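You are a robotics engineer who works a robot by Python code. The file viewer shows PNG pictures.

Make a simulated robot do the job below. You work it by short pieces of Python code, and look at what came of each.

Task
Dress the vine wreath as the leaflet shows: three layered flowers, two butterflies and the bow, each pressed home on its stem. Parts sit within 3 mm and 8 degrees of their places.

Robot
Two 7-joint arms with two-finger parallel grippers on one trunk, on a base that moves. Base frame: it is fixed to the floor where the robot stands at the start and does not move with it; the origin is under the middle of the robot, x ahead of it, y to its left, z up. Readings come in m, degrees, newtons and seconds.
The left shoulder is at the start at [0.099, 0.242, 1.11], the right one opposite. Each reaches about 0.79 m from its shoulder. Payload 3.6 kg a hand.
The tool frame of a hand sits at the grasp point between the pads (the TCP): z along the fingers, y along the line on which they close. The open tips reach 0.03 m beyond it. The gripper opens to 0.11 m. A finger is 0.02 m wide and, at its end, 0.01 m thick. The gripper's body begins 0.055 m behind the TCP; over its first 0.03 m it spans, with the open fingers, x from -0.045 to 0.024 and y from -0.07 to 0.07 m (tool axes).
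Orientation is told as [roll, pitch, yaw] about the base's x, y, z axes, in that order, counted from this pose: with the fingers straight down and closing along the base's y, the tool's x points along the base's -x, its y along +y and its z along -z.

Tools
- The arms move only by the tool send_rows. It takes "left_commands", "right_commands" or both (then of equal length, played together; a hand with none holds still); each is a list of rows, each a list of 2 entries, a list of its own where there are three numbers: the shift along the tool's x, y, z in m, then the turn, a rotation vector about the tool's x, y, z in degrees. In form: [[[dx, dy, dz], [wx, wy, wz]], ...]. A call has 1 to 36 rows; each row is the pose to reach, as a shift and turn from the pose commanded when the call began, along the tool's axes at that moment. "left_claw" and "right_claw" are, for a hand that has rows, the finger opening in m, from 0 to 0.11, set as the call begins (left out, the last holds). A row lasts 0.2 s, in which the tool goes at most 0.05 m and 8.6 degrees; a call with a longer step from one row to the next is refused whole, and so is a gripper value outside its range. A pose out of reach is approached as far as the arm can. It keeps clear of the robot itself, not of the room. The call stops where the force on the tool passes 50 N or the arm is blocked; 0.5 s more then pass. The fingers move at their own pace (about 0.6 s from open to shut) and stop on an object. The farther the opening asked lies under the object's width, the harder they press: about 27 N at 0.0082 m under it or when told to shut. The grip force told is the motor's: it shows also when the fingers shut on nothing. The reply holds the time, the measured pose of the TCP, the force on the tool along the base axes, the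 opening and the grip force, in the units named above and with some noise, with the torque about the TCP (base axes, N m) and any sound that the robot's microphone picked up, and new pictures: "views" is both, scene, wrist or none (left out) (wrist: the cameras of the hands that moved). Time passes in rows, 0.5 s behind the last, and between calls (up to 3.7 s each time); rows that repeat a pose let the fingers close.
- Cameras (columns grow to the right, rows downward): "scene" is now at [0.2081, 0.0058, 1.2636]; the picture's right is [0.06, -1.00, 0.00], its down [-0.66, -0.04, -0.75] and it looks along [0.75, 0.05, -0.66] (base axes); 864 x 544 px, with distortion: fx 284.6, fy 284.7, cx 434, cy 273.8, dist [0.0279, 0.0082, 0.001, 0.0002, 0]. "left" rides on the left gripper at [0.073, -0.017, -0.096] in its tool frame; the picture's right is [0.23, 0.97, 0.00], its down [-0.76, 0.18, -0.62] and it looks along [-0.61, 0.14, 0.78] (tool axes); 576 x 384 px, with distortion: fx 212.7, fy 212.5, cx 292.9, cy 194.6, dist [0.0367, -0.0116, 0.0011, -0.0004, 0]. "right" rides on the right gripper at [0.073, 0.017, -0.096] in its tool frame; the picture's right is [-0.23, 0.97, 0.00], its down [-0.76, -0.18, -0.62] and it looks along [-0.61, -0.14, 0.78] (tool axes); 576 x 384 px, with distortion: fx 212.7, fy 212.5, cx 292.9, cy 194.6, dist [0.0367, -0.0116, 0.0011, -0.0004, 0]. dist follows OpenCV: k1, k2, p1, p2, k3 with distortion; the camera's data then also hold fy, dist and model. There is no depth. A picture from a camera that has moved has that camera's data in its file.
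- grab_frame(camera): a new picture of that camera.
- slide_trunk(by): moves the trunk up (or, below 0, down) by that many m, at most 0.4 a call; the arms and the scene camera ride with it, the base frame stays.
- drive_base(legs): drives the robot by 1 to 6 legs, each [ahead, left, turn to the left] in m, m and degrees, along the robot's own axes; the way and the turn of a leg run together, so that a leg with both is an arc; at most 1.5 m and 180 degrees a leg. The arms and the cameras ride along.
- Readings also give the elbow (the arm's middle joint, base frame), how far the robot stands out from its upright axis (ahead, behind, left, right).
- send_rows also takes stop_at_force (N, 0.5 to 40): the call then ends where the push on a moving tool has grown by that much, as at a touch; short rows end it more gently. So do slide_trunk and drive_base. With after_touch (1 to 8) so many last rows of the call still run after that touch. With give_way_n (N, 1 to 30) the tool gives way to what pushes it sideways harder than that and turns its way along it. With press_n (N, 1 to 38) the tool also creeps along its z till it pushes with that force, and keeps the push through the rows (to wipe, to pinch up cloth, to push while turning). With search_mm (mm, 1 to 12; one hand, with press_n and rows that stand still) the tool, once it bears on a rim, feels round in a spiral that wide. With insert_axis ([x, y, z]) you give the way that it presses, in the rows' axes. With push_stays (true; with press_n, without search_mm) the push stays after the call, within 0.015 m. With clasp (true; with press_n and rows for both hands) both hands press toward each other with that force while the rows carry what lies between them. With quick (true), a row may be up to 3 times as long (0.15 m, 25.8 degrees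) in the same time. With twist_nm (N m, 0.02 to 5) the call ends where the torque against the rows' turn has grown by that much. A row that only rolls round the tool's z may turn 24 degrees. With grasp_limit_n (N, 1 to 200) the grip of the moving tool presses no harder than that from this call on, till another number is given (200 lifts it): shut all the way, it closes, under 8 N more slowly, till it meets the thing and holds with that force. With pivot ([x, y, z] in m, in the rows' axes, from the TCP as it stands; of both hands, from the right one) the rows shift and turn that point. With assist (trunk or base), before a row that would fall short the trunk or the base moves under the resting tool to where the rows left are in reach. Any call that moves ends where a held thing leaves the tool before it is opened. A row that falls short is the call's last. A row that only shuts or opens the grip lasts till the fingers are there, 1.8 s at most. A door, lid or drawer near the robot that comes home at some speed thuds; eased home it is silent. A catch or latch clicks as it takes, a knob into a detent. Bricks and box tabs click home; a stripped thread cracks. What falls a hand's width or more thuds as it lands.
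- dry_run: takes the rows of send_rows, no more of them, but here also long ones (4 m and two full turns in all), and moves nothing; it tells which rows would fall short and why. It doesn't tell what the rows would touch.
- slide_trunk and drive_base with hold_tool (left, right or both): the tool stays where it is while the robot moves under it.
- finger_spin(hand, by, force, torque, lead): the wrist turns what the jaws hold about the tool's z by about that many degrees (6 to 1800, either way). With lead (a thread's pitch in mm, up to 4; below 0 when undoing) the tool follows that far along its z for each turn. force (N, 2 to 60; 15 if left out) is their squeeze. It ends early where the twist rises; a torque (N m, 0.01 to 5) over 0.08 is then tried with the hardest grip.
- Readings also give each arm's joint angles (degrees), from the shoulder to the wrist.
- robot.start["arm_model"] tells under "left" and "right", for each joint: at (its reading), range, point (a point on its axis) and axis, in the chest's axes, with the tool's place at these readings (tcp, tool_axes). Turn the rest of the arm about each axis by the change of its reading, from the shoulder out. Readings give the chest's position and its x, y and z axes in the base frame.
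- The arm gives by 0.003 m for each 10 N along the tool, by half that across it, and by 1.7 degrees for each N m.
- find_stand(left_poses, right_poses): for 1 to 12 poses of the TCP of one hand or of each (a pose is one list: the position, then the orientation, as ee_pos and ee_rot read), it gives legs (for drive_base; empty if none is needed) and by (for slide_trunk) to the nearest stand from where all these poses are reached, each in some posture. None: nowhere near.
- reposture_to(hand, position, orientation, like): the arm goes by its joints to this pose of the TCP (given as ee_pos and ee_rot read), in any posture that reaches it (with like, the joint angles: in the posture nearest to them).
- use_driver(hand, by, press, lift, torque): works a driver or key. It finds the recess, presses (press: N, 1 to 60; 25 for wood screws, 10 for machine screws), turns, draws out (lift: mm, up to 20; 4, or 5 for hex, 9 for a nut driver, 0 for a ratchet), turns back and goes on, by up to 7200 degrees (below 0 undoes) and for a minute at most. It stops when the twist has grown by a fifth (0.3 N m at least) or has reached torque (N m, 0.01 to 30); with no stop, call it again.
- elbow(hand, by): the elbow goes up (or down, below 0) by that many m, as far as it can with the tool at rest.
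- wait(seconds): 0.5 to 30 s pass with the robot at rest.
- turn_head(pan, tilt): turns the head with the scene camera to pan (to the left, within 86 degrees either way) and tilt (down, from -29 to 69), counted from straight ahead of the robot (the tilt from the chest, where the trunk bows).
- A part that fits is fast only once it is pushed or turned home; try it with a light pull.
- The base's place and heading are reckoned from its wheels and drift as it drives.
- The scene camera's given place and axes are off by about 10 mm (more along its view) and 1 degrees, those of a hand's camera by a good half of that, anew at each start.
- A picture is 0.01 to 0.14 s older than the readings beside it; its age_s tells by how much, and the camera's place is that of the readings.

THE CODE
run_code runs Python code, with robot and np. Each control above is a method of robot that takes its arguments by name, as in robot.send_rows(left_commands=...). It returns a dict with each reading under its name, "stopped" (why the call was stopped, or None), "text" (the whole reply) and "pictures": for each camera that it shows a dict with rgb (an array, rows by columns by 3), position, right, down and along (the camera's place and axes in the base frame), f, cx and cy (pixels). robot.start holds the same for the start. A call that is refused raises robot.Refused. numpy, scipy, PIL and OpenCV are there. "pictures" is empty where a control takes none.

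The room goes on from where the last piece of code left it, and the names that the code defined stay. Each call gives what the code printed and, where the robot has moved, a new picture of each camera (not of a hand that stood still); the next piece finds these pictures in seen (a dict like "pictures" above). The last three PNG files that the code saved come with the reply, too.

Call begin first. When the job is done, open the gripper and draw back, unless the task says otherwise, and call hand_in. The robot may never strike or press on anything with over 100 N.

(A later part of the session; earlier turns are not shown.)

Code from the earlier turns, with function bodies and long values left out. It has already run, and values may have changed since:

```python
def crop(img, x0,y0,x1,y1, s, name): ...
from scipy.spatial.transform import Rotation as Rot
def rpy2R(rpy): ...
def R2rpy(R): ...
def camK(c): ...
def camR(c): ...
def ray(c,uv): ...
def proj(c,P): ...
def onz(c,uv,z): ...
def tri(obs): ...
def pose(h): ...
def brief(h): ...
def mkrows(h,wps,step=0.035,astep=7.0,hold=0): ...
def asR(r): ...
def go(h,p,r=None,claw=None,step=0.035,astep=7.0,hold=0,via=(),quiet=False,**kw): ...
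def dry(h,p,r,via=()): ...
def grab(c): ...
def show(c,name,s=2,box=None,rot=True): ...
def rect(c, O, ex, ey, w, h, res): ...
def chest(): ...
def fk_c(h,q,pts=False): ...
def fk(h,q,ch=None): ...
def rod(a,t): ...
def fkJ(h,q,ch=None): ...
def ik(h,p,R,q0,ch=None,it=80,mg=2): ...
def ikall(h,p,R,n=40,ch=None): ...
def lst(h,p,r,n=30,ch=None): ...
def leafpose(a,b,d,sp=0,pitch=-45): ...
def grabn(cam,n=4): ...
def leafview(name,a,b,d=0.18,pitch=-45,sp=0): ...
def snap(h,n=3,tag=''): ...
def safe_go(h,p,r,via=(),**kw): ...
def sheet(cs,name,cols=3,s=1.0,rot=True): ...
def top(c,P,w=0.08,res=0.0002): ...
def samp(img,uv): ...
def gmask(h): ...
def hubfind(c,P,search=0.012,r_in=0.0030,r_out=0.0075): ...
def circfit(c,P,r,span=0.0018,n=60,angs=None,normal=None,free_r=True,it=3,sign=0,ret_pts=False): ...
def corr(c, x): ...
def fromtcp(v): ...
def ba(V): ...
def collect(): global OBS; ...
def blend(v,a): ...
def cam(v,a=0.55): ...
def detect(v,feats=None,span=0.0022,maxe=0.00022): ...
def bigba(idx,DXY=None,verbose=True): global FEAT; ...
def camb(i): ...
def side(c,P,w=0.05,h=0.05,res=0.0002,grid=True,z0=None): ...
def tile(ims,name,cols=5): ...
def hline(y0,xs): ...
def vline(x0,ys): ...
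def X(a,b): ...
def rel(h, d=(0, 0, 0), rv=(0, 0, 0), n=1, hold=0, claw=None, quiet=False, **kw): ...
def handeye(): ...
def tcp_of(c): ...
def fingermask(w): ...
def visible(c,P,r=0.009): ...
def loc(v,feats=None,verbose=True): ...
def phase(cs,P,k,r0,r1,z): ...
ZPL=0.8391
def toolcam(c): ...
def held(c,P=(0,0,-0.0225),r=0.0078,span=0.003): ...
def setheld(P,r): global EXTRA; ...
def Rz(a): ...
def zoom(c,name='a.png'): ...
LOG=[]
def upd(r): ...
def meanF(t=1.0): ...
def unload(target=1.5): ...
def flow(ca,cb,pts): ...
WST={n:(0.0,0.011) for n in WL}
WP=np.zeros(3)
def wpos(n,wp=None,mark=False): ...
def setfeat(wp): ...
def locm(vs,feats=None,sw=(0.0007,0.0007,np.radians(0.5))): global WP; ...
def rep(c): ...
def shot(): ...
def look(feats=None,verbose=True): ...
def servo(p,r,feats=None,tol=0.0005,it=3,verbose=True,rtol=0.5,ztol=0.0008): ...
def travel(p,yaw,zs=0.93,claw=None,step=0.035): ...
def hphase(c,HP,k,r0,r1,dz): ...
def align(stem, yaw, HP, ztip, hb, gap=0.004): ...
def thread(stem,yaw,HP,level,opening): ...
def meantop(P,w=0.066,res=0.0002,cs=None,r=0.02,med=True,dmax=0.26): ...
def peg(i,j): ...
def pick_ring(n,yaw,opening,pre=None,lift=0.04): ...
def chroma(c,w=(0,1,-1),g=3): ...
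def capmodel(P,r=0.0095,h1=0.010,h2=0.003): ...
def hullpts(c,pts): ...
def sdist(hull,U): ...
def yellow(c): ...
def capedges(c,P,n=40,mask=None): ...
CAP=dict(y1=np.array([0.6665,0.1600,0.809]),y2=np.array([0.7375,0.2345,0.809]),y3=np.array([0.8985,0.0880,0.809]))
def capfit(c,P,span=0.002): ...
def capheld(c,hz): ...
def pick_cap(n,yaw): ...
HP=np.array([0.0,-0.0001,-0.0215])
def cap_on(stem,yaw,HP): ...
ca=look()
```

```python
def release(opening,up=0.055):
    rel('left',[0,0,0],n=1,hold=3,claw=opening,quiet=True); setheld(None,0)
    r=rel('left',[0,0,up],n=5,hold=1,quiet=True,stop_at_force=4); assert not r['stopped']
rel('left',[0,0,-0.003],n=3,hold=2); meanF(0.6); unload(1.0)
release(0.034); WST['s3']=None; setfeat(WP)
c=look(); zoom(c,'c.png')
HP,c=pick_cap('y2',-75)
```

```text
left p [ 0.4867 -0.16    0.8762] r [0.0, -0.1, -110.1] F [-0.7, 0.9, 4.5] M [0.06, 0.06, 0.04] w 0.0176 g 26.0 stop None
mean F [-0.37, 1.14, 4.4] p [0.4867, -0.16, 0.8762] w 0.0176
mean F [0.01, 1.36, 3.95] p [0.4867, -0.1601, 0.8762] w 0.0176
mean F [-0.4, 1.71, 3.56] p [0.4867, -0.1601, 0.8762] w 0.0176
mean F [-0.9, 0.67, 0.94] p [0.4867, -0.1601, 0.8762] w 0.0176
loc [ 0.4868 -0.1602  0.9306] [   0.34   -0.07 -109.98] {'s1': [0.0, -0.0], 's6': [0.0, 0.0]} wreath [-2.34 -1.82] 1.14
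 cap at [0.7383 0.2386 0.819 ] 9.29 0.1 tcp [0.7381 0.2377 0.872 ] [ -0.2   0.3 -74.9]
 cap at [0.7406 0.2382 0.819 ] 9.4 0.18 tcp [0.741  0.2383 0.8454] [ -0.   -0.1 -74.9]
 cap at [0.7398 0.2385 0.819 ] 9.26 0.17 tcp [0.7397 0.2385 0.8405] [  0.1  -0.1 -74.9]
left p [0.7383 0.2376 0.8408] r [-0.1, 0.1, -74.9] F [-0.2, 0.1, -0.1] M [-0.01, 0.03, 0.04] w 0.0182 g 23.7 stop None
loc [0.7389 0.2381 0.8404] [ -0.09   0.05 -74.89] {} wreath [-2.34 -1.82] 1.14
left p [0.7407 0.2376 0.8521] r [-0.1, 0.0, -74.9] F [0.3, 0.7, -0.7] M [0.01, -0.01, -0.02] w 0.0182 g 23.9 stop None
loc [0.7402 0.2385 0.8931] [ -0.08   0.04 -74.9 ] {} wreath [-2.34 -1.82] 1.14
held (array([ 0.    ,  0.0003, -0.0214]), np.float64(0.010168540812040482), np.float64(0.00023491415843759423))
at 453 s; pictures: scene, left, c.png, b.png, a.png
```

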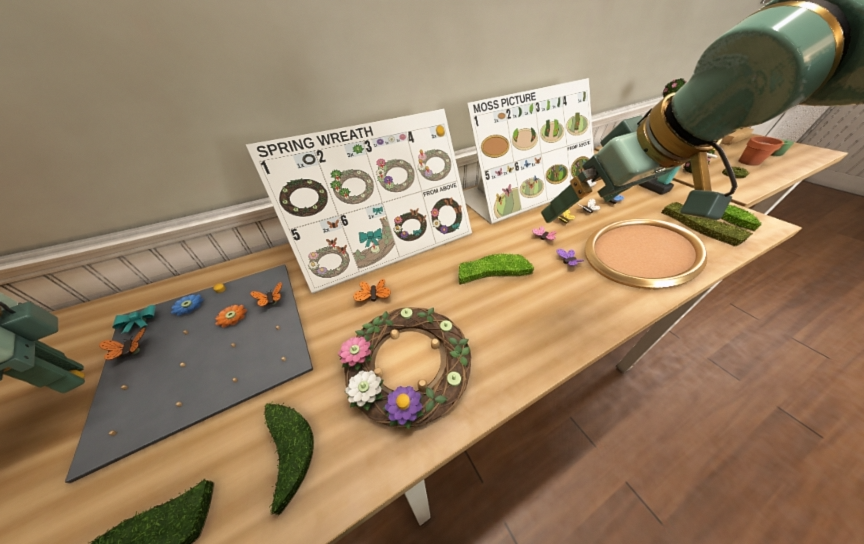

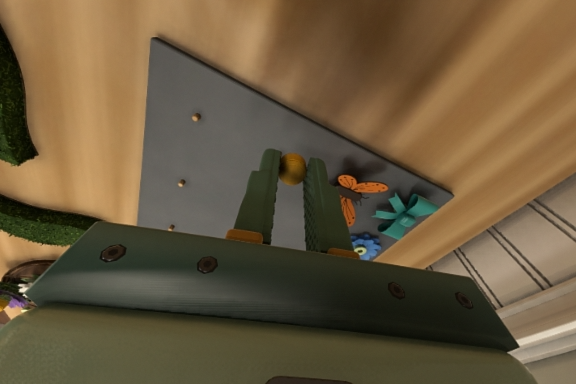

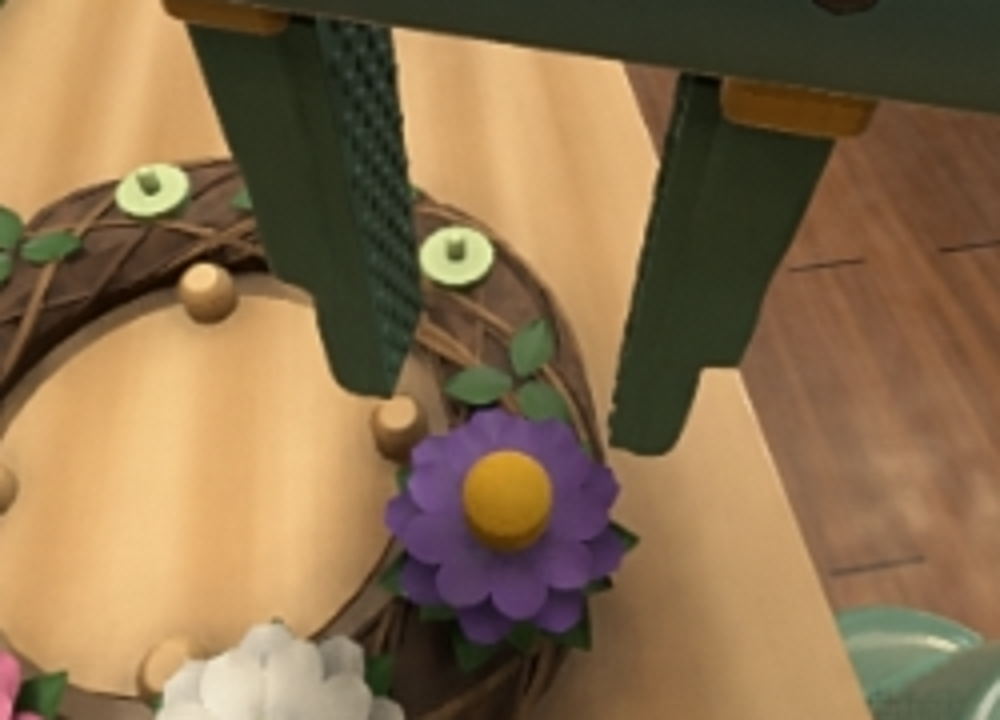

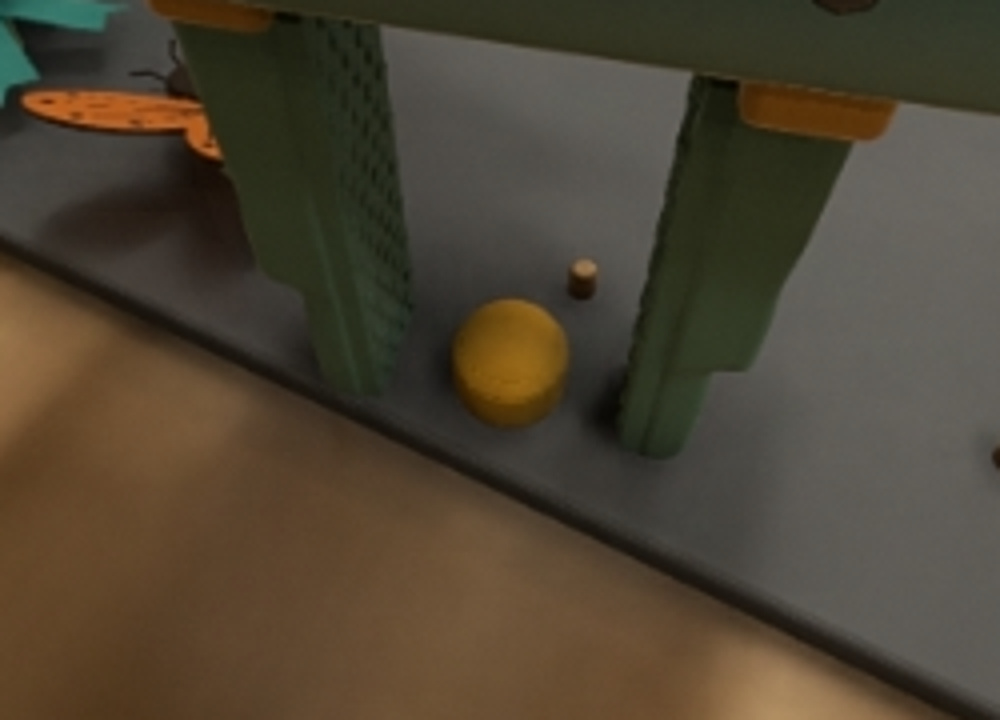

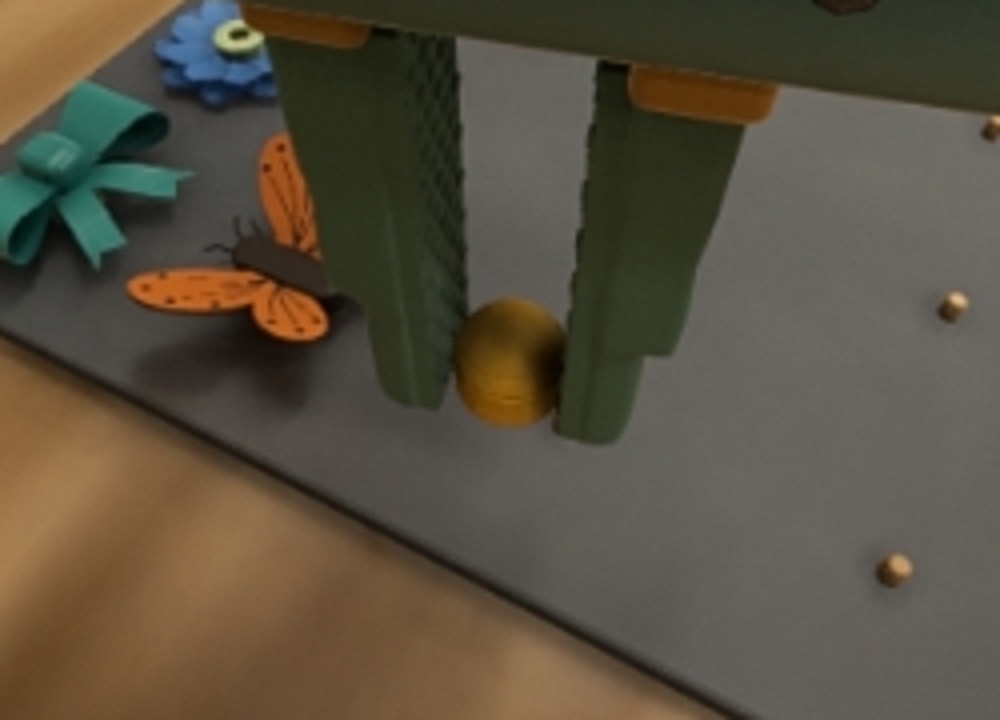

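```python
HP=np.array([0.0003,-0.0001,-0.0214]); setheld(HP,0.011)
n0=len(LOG); c,zseat=cap_on('s2',-100,HP)
def snapped(n0): return any('snap' in t for t in LOG[n0:])
print(snapped(n0))
```

```text
err mm [ 0.79 -0.65 -0.01] deg [-0.28  0.1   0.03] ['s1']
 err mm [-0.78  0.36  0.23] deg [ 0.18 -0.12  0.05] ['s1']
 err mm [ 0.45 -0.08 -1.88] deg [ 0.1  -0.13  0.05] ['s1']
 err mm [-0.18  0.42  0.23] deg [ 0.12 -0.11  0.07] ['s1']
  >> heard: snap
left p [ 0.5403 -0.1167  0.8741] r [-0.1, -0.1, -100.1] F [-1.6, 1.3, 1.6] M [0.06, 0.0, -0.03] w 0.0182 g 24.2 stop stopped in row 18 (left hand): the force on the tool changed by as much as was asked; the commanded pose now lies on the row's line, as far along as the tool got
  >> heard: snap
loc [ 0.5399 -0.1166  0.8748] [  -0.09   -0.15 -100.07] {'s1': [-0.0, 0.0]} wreath [-2.03 -1.89] 0.88
over seat mm -0.67 err [-0.84 -0.37]
mean F [0.4, 0.42, 1.57] p [0.5403, -0.1167, 0.8741] w 0.0182
True
at 465 s; pictures: scene, left, b.png, a.png
```

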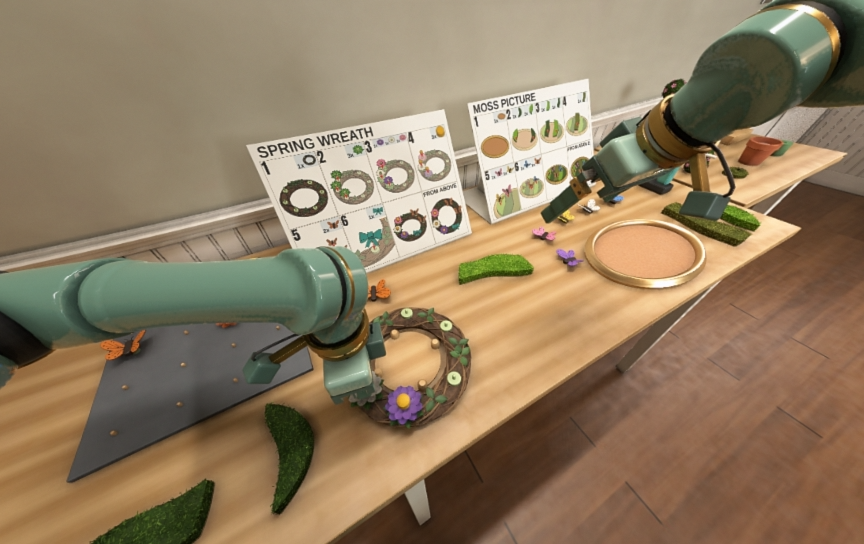

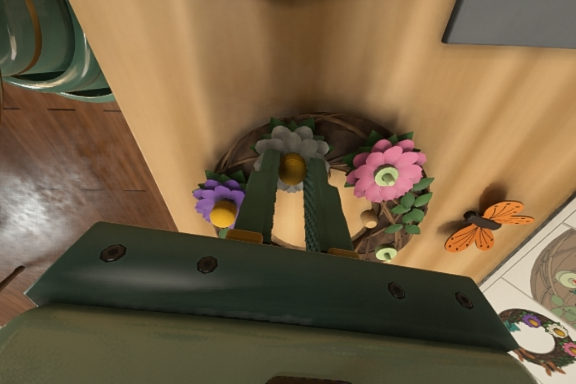

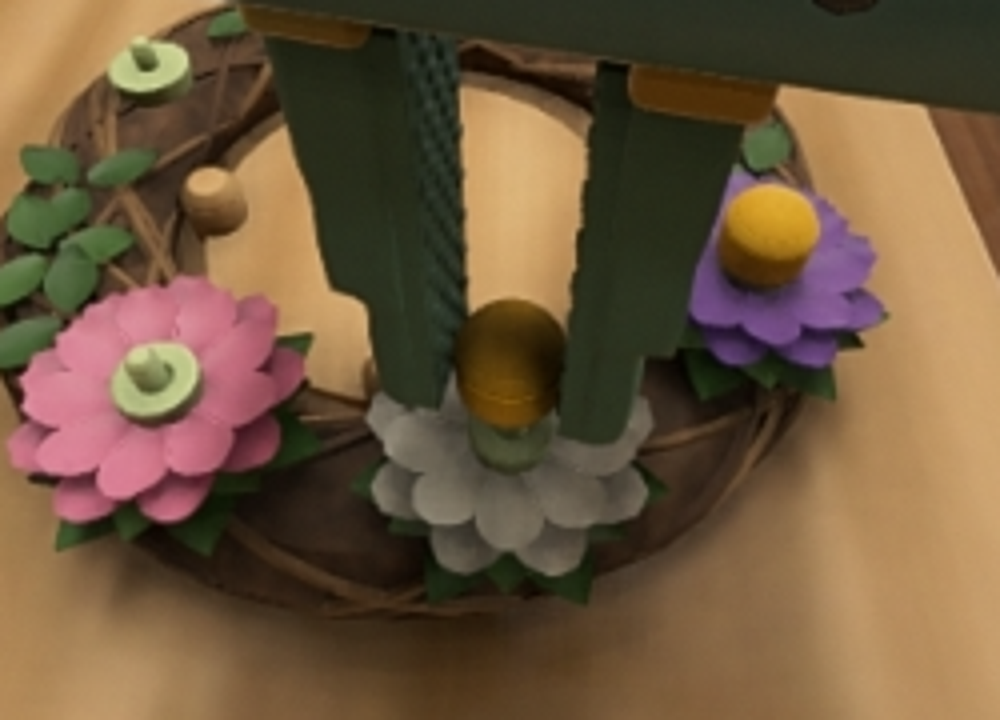

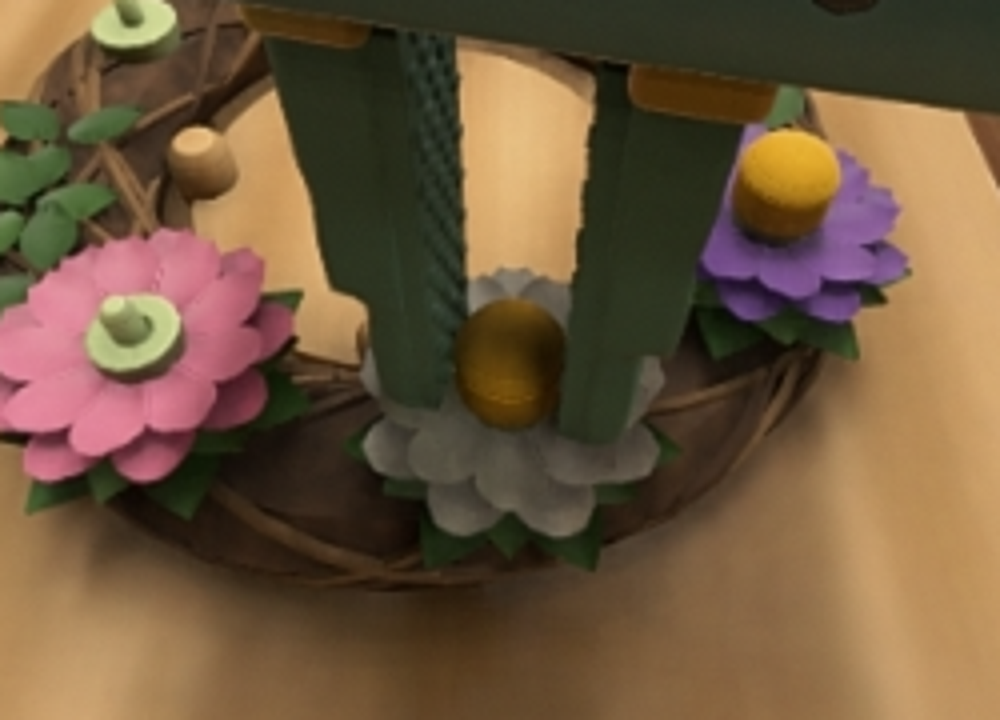

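```python
def home_and_test(opening,press=0.0025):
    rel('left',[0,0,-press],n=3,hold=2,quiet=True); meanF(0.6); unload(1.0); up=0; ok=False
    for i in range(4):
        rel('left',[0,0,0.0008],n=1,hold=2,quiet=True); up+=0.0008; F=meanF(1.0)
        if F[2]<-1.0: ok=True; break
    rel('left',[0,0,-up-0.0005],n=3,hold=2,quiet=True); meanF(0.6)
    print('HOLDS' if ok else 'NOT HELD'); return ok
if home_and_test(0.034):
    release(0.034); c=look(); zoom(c,'c.png')
    travel([0.75,0.06,0.94],-40,claw=0.038)
    HP,c=pick_cap('y3',-30)
```

```text
mean F [1.4, 0.4, 9.3] p [0.5402, -0.1167, 0.8741] w 0.0182
mean F [1.48, 0.48, 9.6] p [0.5402, -0.1167, 0.8741] w 0.0182
mean F [1.4, -0.46, 1.5] p [0.5401, -0.1167, 0.8741] w 0.0182
mean F [0.26, -0.39, -1.24] p [0.5377, -0.1169, 0.8764] w 0.0182
mean F [0.86, 0.1, -0.23] p [0.5386, -0.1157, 0.8758] w 0.0182
HOLDS
loc [ 0.5381 -0.1151  0.9311] [   0.05   -0.14 -100.  ] {'s1': [0.0, 0.0]} wreath [-2.23 -1.73] 1.08
 cap at [0.9059 0.0883 0.819 ] 9.42 0.09 tcp [0.9078 0.0872 0.8725] [ -0.2  -0.1 -30. ]
 cap at [0.9058 0.0882 0.819 ] 9.39 0.15 tcp [0.9049 0.0883 0.8444] [ -0.1  -0.1 -30. ]
 cap at [0.9058 0.0881 0.819 ] 9.4 0.15 tcp [0.906  0.0883 0.8417] [ -0.1  -0.1 -30.1]
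 cap at [0.9058 0.0885 0.819 ] 9.33 0.18 tcp [0.9061 0.0887 0.8401] [ -0.1  -0.1 -30. ]
left p [0.9058 0.0889 0.8414] r [0.2, 0.0, -29.7] F [0.2, -0.5, 1.4] M [-0.04, -0.03, 0.0] w 0.0176 g 25.6 stop None
loc [0.906  0.0882 0.8413] [  0.19  -0.01 -29.72] {'blue': [-0.0, -0.0]} wreath [-2.23 -1.73] 1.08
left p [0.9052 0.0883 0.8523] r [0.3, 0.1, -29.7] F [0.1, -1.2, -0.1] M [-0.02, 0.04, 0.03] w 0.0176 g 26.0 stop None
loc [0.9058 0.0882 0.8938] [  0.29   0.05 -29.74] {'blue': [-0.0, -0.0]} wreath [-2.23 -1.73] 1.08
held (array([ 0.0003, -0.0001, -0.0223]), np.float64(0.010702982326004893), np.float64(0.0006164395411125831))
at 492 s; pictures: scene, left, c.png, b.png, a.png
```

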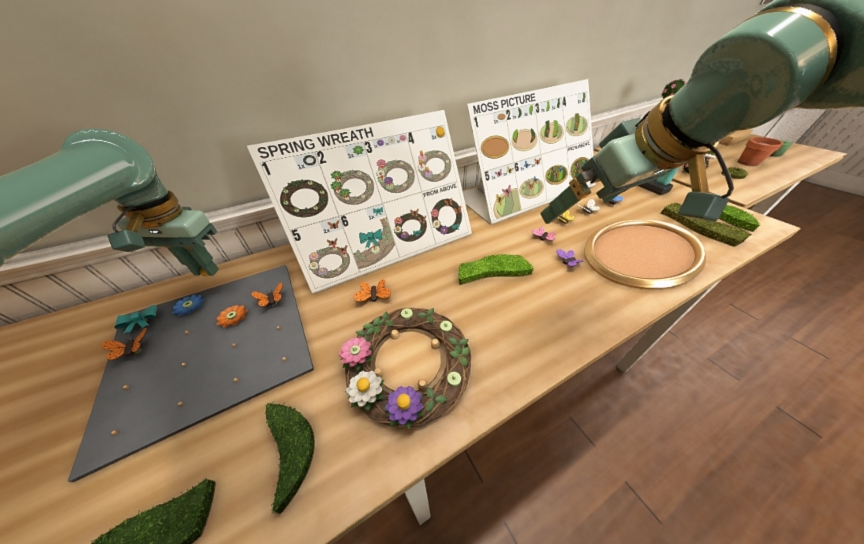

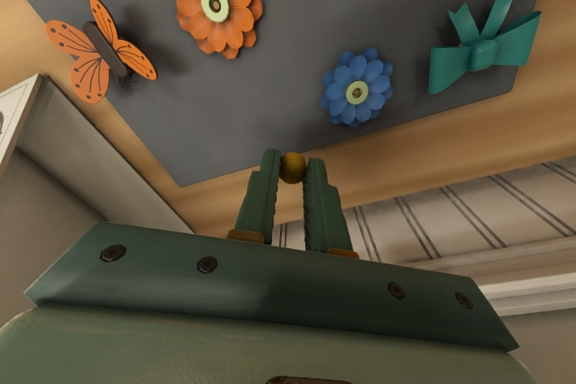

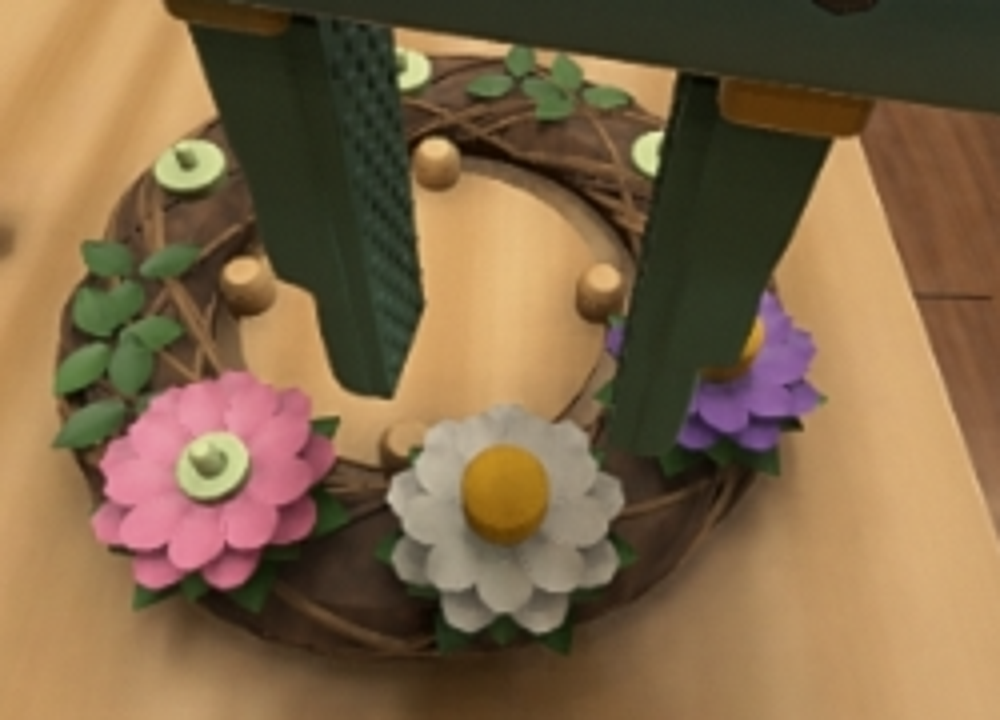

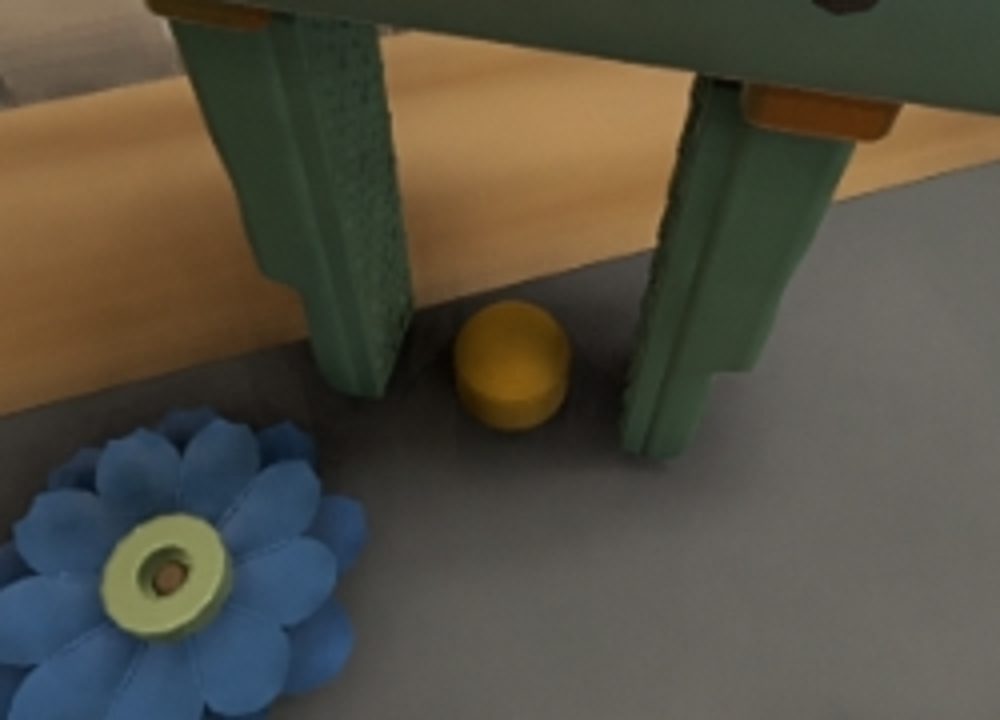

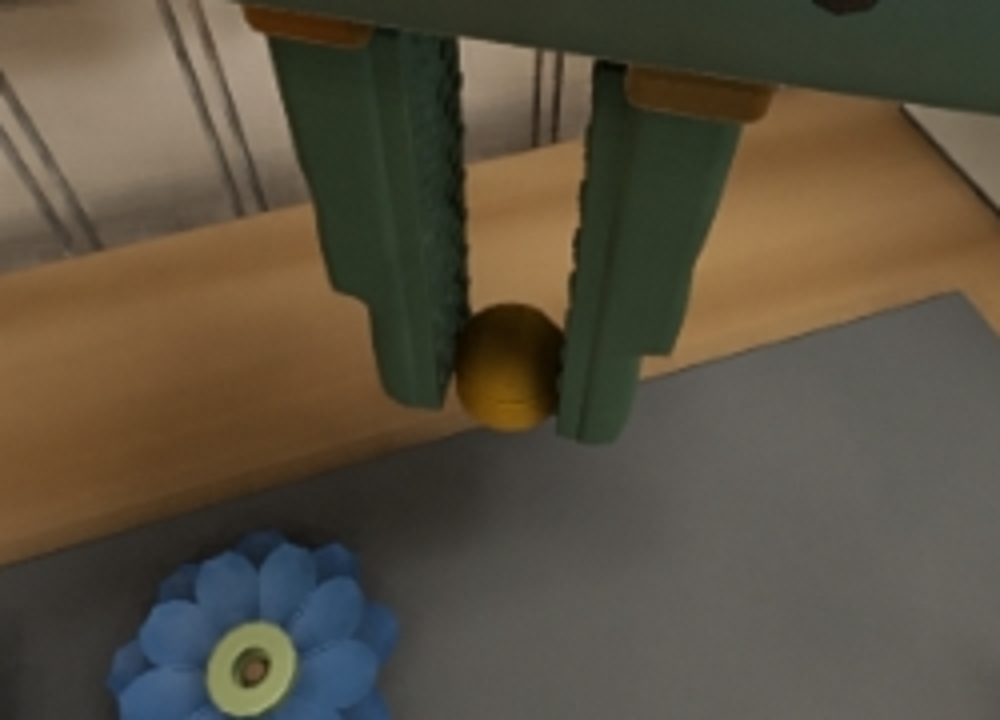

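```python
HP=np.array([0.0,-0.0001,-0.0221]); setheld(HP,0.011)
travel([0.72,0.05,0.94],-60); travel([0.58,-0.17,0.95],-130); look(); 
n0=len(LOG); c,zseat=cap_on('s1',-130,HP); print(snapped(n0))
if snapped(n0) and home_and_test(0.034):
    release(0.034); WST['s1']=None; setfeat(WP); c=look(); zoom(c,'c.png')
```

```text
loc [ 0.5809 -0.1699  0.9504] [   0.01   -0.19 -130.01] {'s1': [-0.1, -0.0], 's6': [0.0, 0.0]} wreath [-1.96 -1.79] 1.14
 err mm [-2.3   1.1   0.63] deg [-0.16  0.46 -0.12] ['s6']
 err mm [-0.15 -1.26 -1.08] deg [ 0.06 -0.28 -0.05] ['s6']
 err mm [ 1.4   0.65 -0.79] deg [ 0.08 -0.24 -0.09] ['s6']
 err mm [-0.81  0.36 -0.18] deg [ 0.1  -0.24 -0.06] ['s6']
 err mm [-0.37  0.68  1.05] deg [ 0.33  0.19 -0.12] ['s6']
 err mm [-0.52 -0.04 -0.46] deg [-0.24  0.29 -0.09] ['s6']
 err mm [-0.37 -0.03  0.15] deg [ 0.05 -0.43  0.39] ['s6']
  >> heard: snap
left p [ 0.6053 -0.1221  0.8758] r [-0.3, -0.3, -130.4] F [-1.0, 0.9, 2.0] M [0.0, -0.02, 0.0] w 0.0176 g 25.9 stop stopped in row 19 (left hand): the force on the tool changed by as much as was asked; the commanded pose now lies on the row's line, as far along as the tool got
  >> heard: snap
loc [ 0.6058 -0.1221  0.8759] [  -0.27   -0.23 -130.42] {'s6': [0.0, 0.0]} wreath [-2.75 -1.5 ] 1.13
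over seat mm -0.28 err [-0.84 -0.09]
mean F [-0.99, 1.1, 1.63] p [0.6053, -0.1221, 0.8758] w 0.0176
True
mean F [-1.09, 1.9, 6.67] p [0.6053, -0.1221, 0.8758] w 0.0176
mean F [-1.27, 1.84, 6.43] p [0.6053, -0.1221, 0.8758] w 0.0176
mean F [-1.33, 1.6, 4.69] p [0.6053, -0.1221, 0.8758] w 0.0176
mean F [-0.14, -0.42, -1.42] p [0.6055, -0.1222, 0.876] w 0.0176
mean F [-0.1, -0.22, -1.31] p [0.6055, -0.1222, 0.876] w 0.0176
mean F [0.0, -0.04, -0.85] p [0.6055, -0.1222, 0.8759] w 0.0176
HOLDS
loc [ 0.6054 -0.1212  0.932 ] [  -0.24   -0.26 -130.39] {} wreath [-2.75 -1.5 ] 1.13
at 523 s; pictures: scene, left, b.png, a.png, c.png
```

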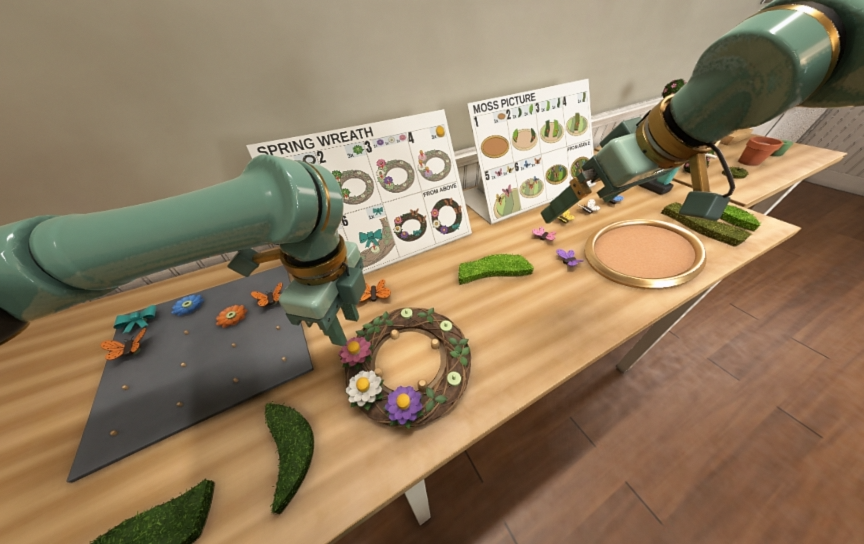

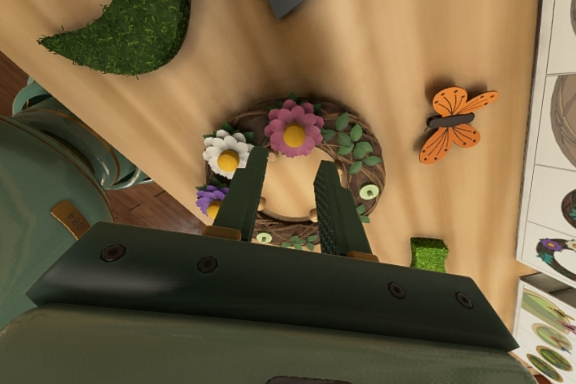

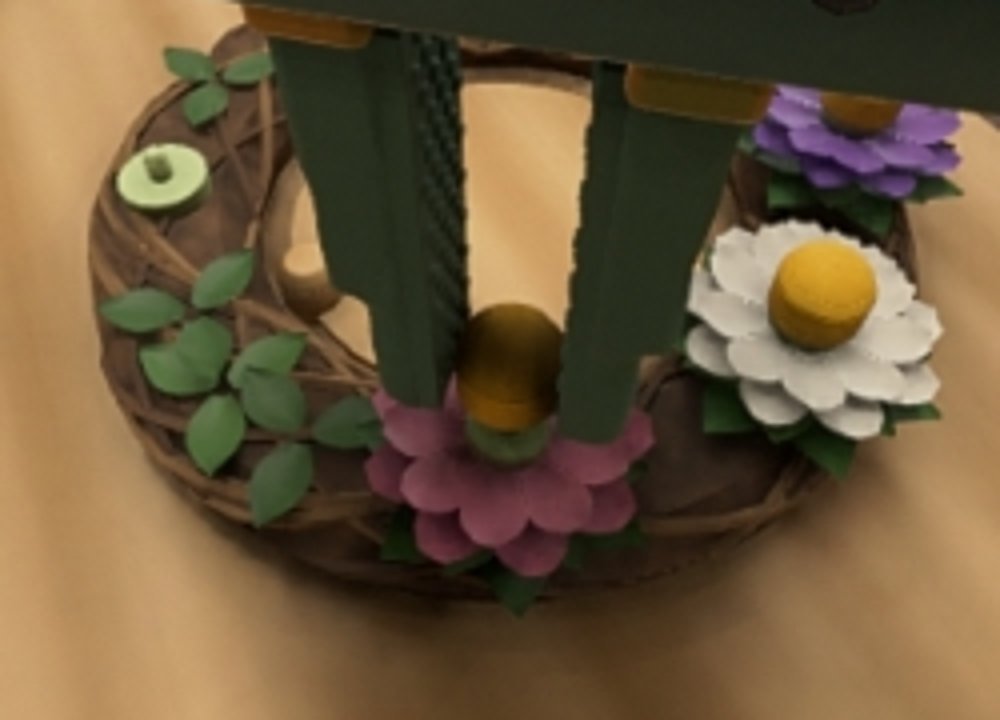

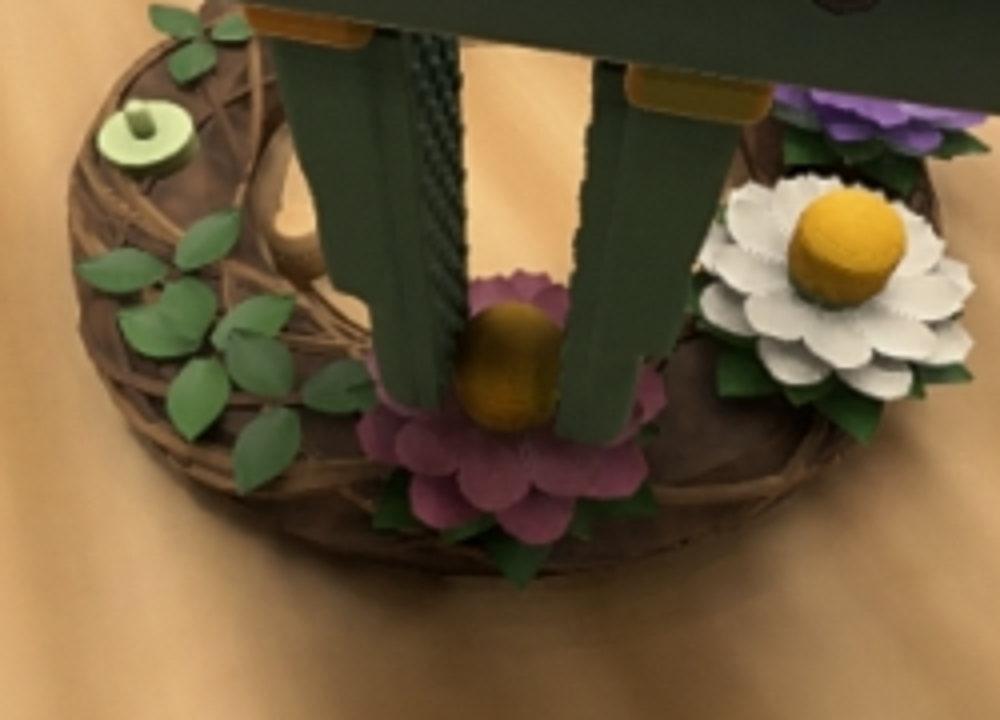

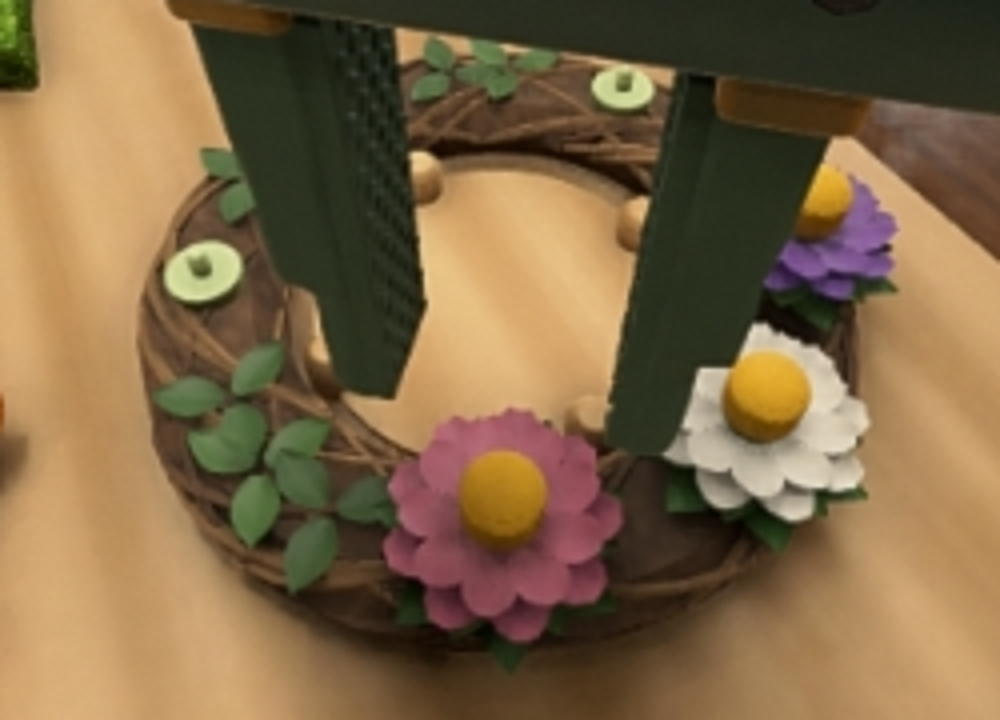

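```python
LOW=[]
travel([0.74,0.03,0.95],-10,claw=0.11)
for p,r in [([0.775,0.012,0.885],[0,-45,0]),([0.775,0.23,0.885],[0,-45,0]),([0.815,0.06,0.89],[0,-45,-90]),([0.85,0.27,0.90],[0,-40,-90])]:
    p0,R0_=pose('left')
    via=[(np.r_[p0[:2],0.93],R0_),(np.r_[p[:2],0.93],r)]
    if safe_go('left',p,r,via=via,hold=3,quiet=True,step=0.03): LOW.append(shot())
LC=locm(LOW)
for c in LC: rep(c)
sheet(LOW,'a.png',2,1.5)
```

```text
loc [0.7741 0.0128 0.8851] [  0.14 -44.98  -0.15] {} wreath [-2.75 -1.5 ] 1.13
loc [0.7763 0.2302 0.8828] [  0.13 -45.    -0.13] {} wreath [-2.75 -1.5 ] 1.13
loc [0.8149 0.0606 0.8895] [ -0.28 -45.14 -89.73] {'orange': [-0.0, -0.0]} wreath [-2.75 -1.5 ] 1.13
loc [0.8493 0.2699 0.902 ] [  0.1  -40.09 -90.31] {} wreath [-2.75 -1.5 ] 1.13
at 540 s; pictures: scene, left, a.png
```

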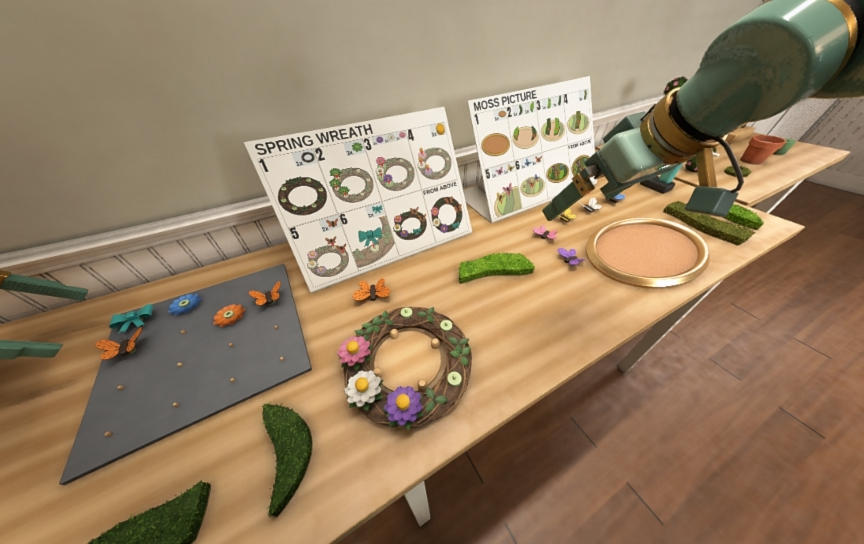

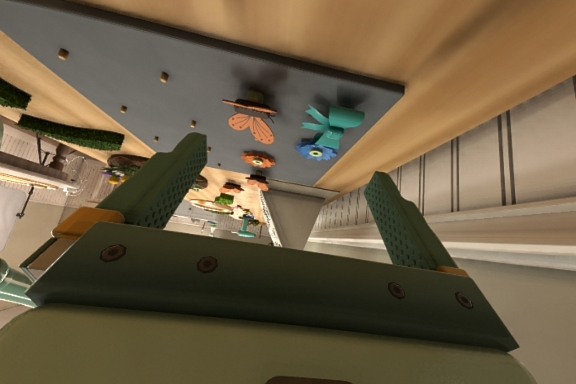

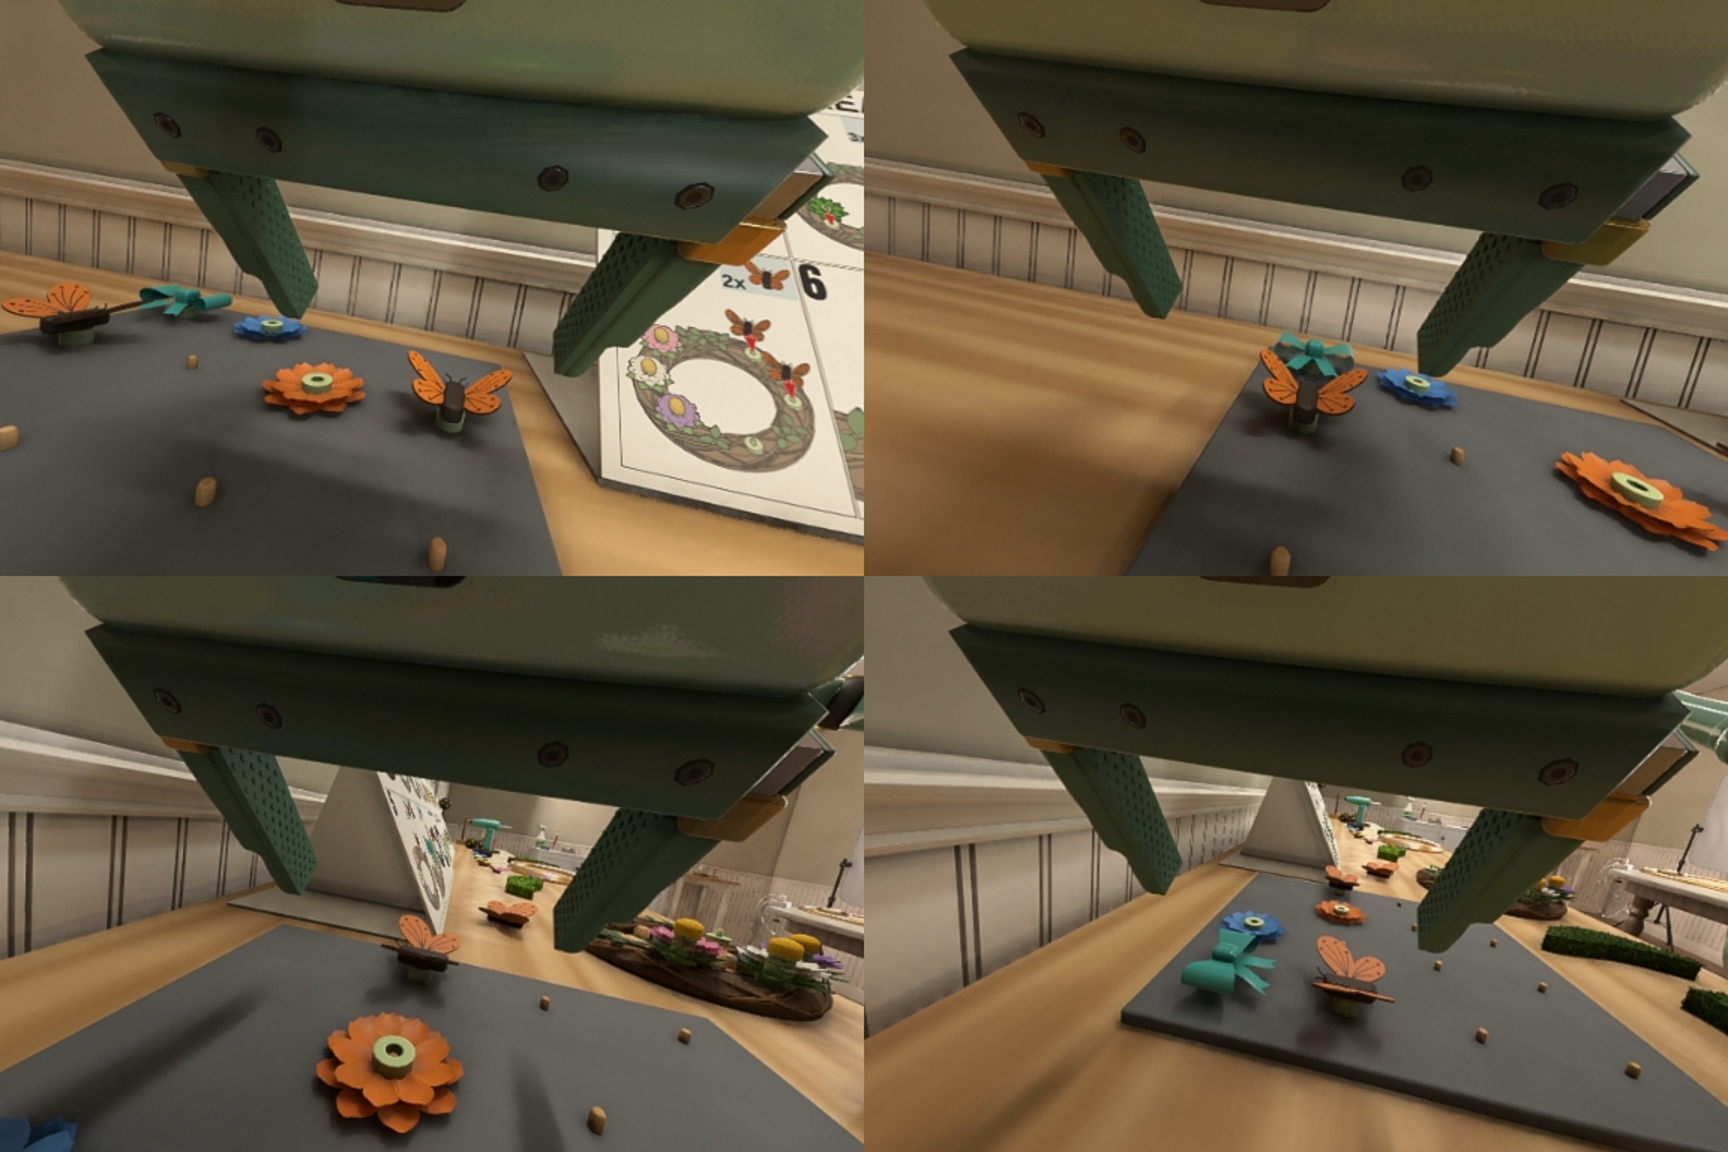

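```python
B2=np.r_[peg(2,0),0.823];B1=np.r_[peg(2,3),0.823];BW=np.r_[peg(3,3),0.823]
ims=[side(LC[i],P,0.07,0.05,0.000125) for i,P in[(0,B2),(2,B2),(0,B1),(1,B1),(3,B1),(0,BW),(1,BW),(3,BW)]]
tile(ims,'a.png',3)
travel([0.82,0.20,0.94],-90)
```

```text
at 543 s; pictures: scene, left, a.png
```

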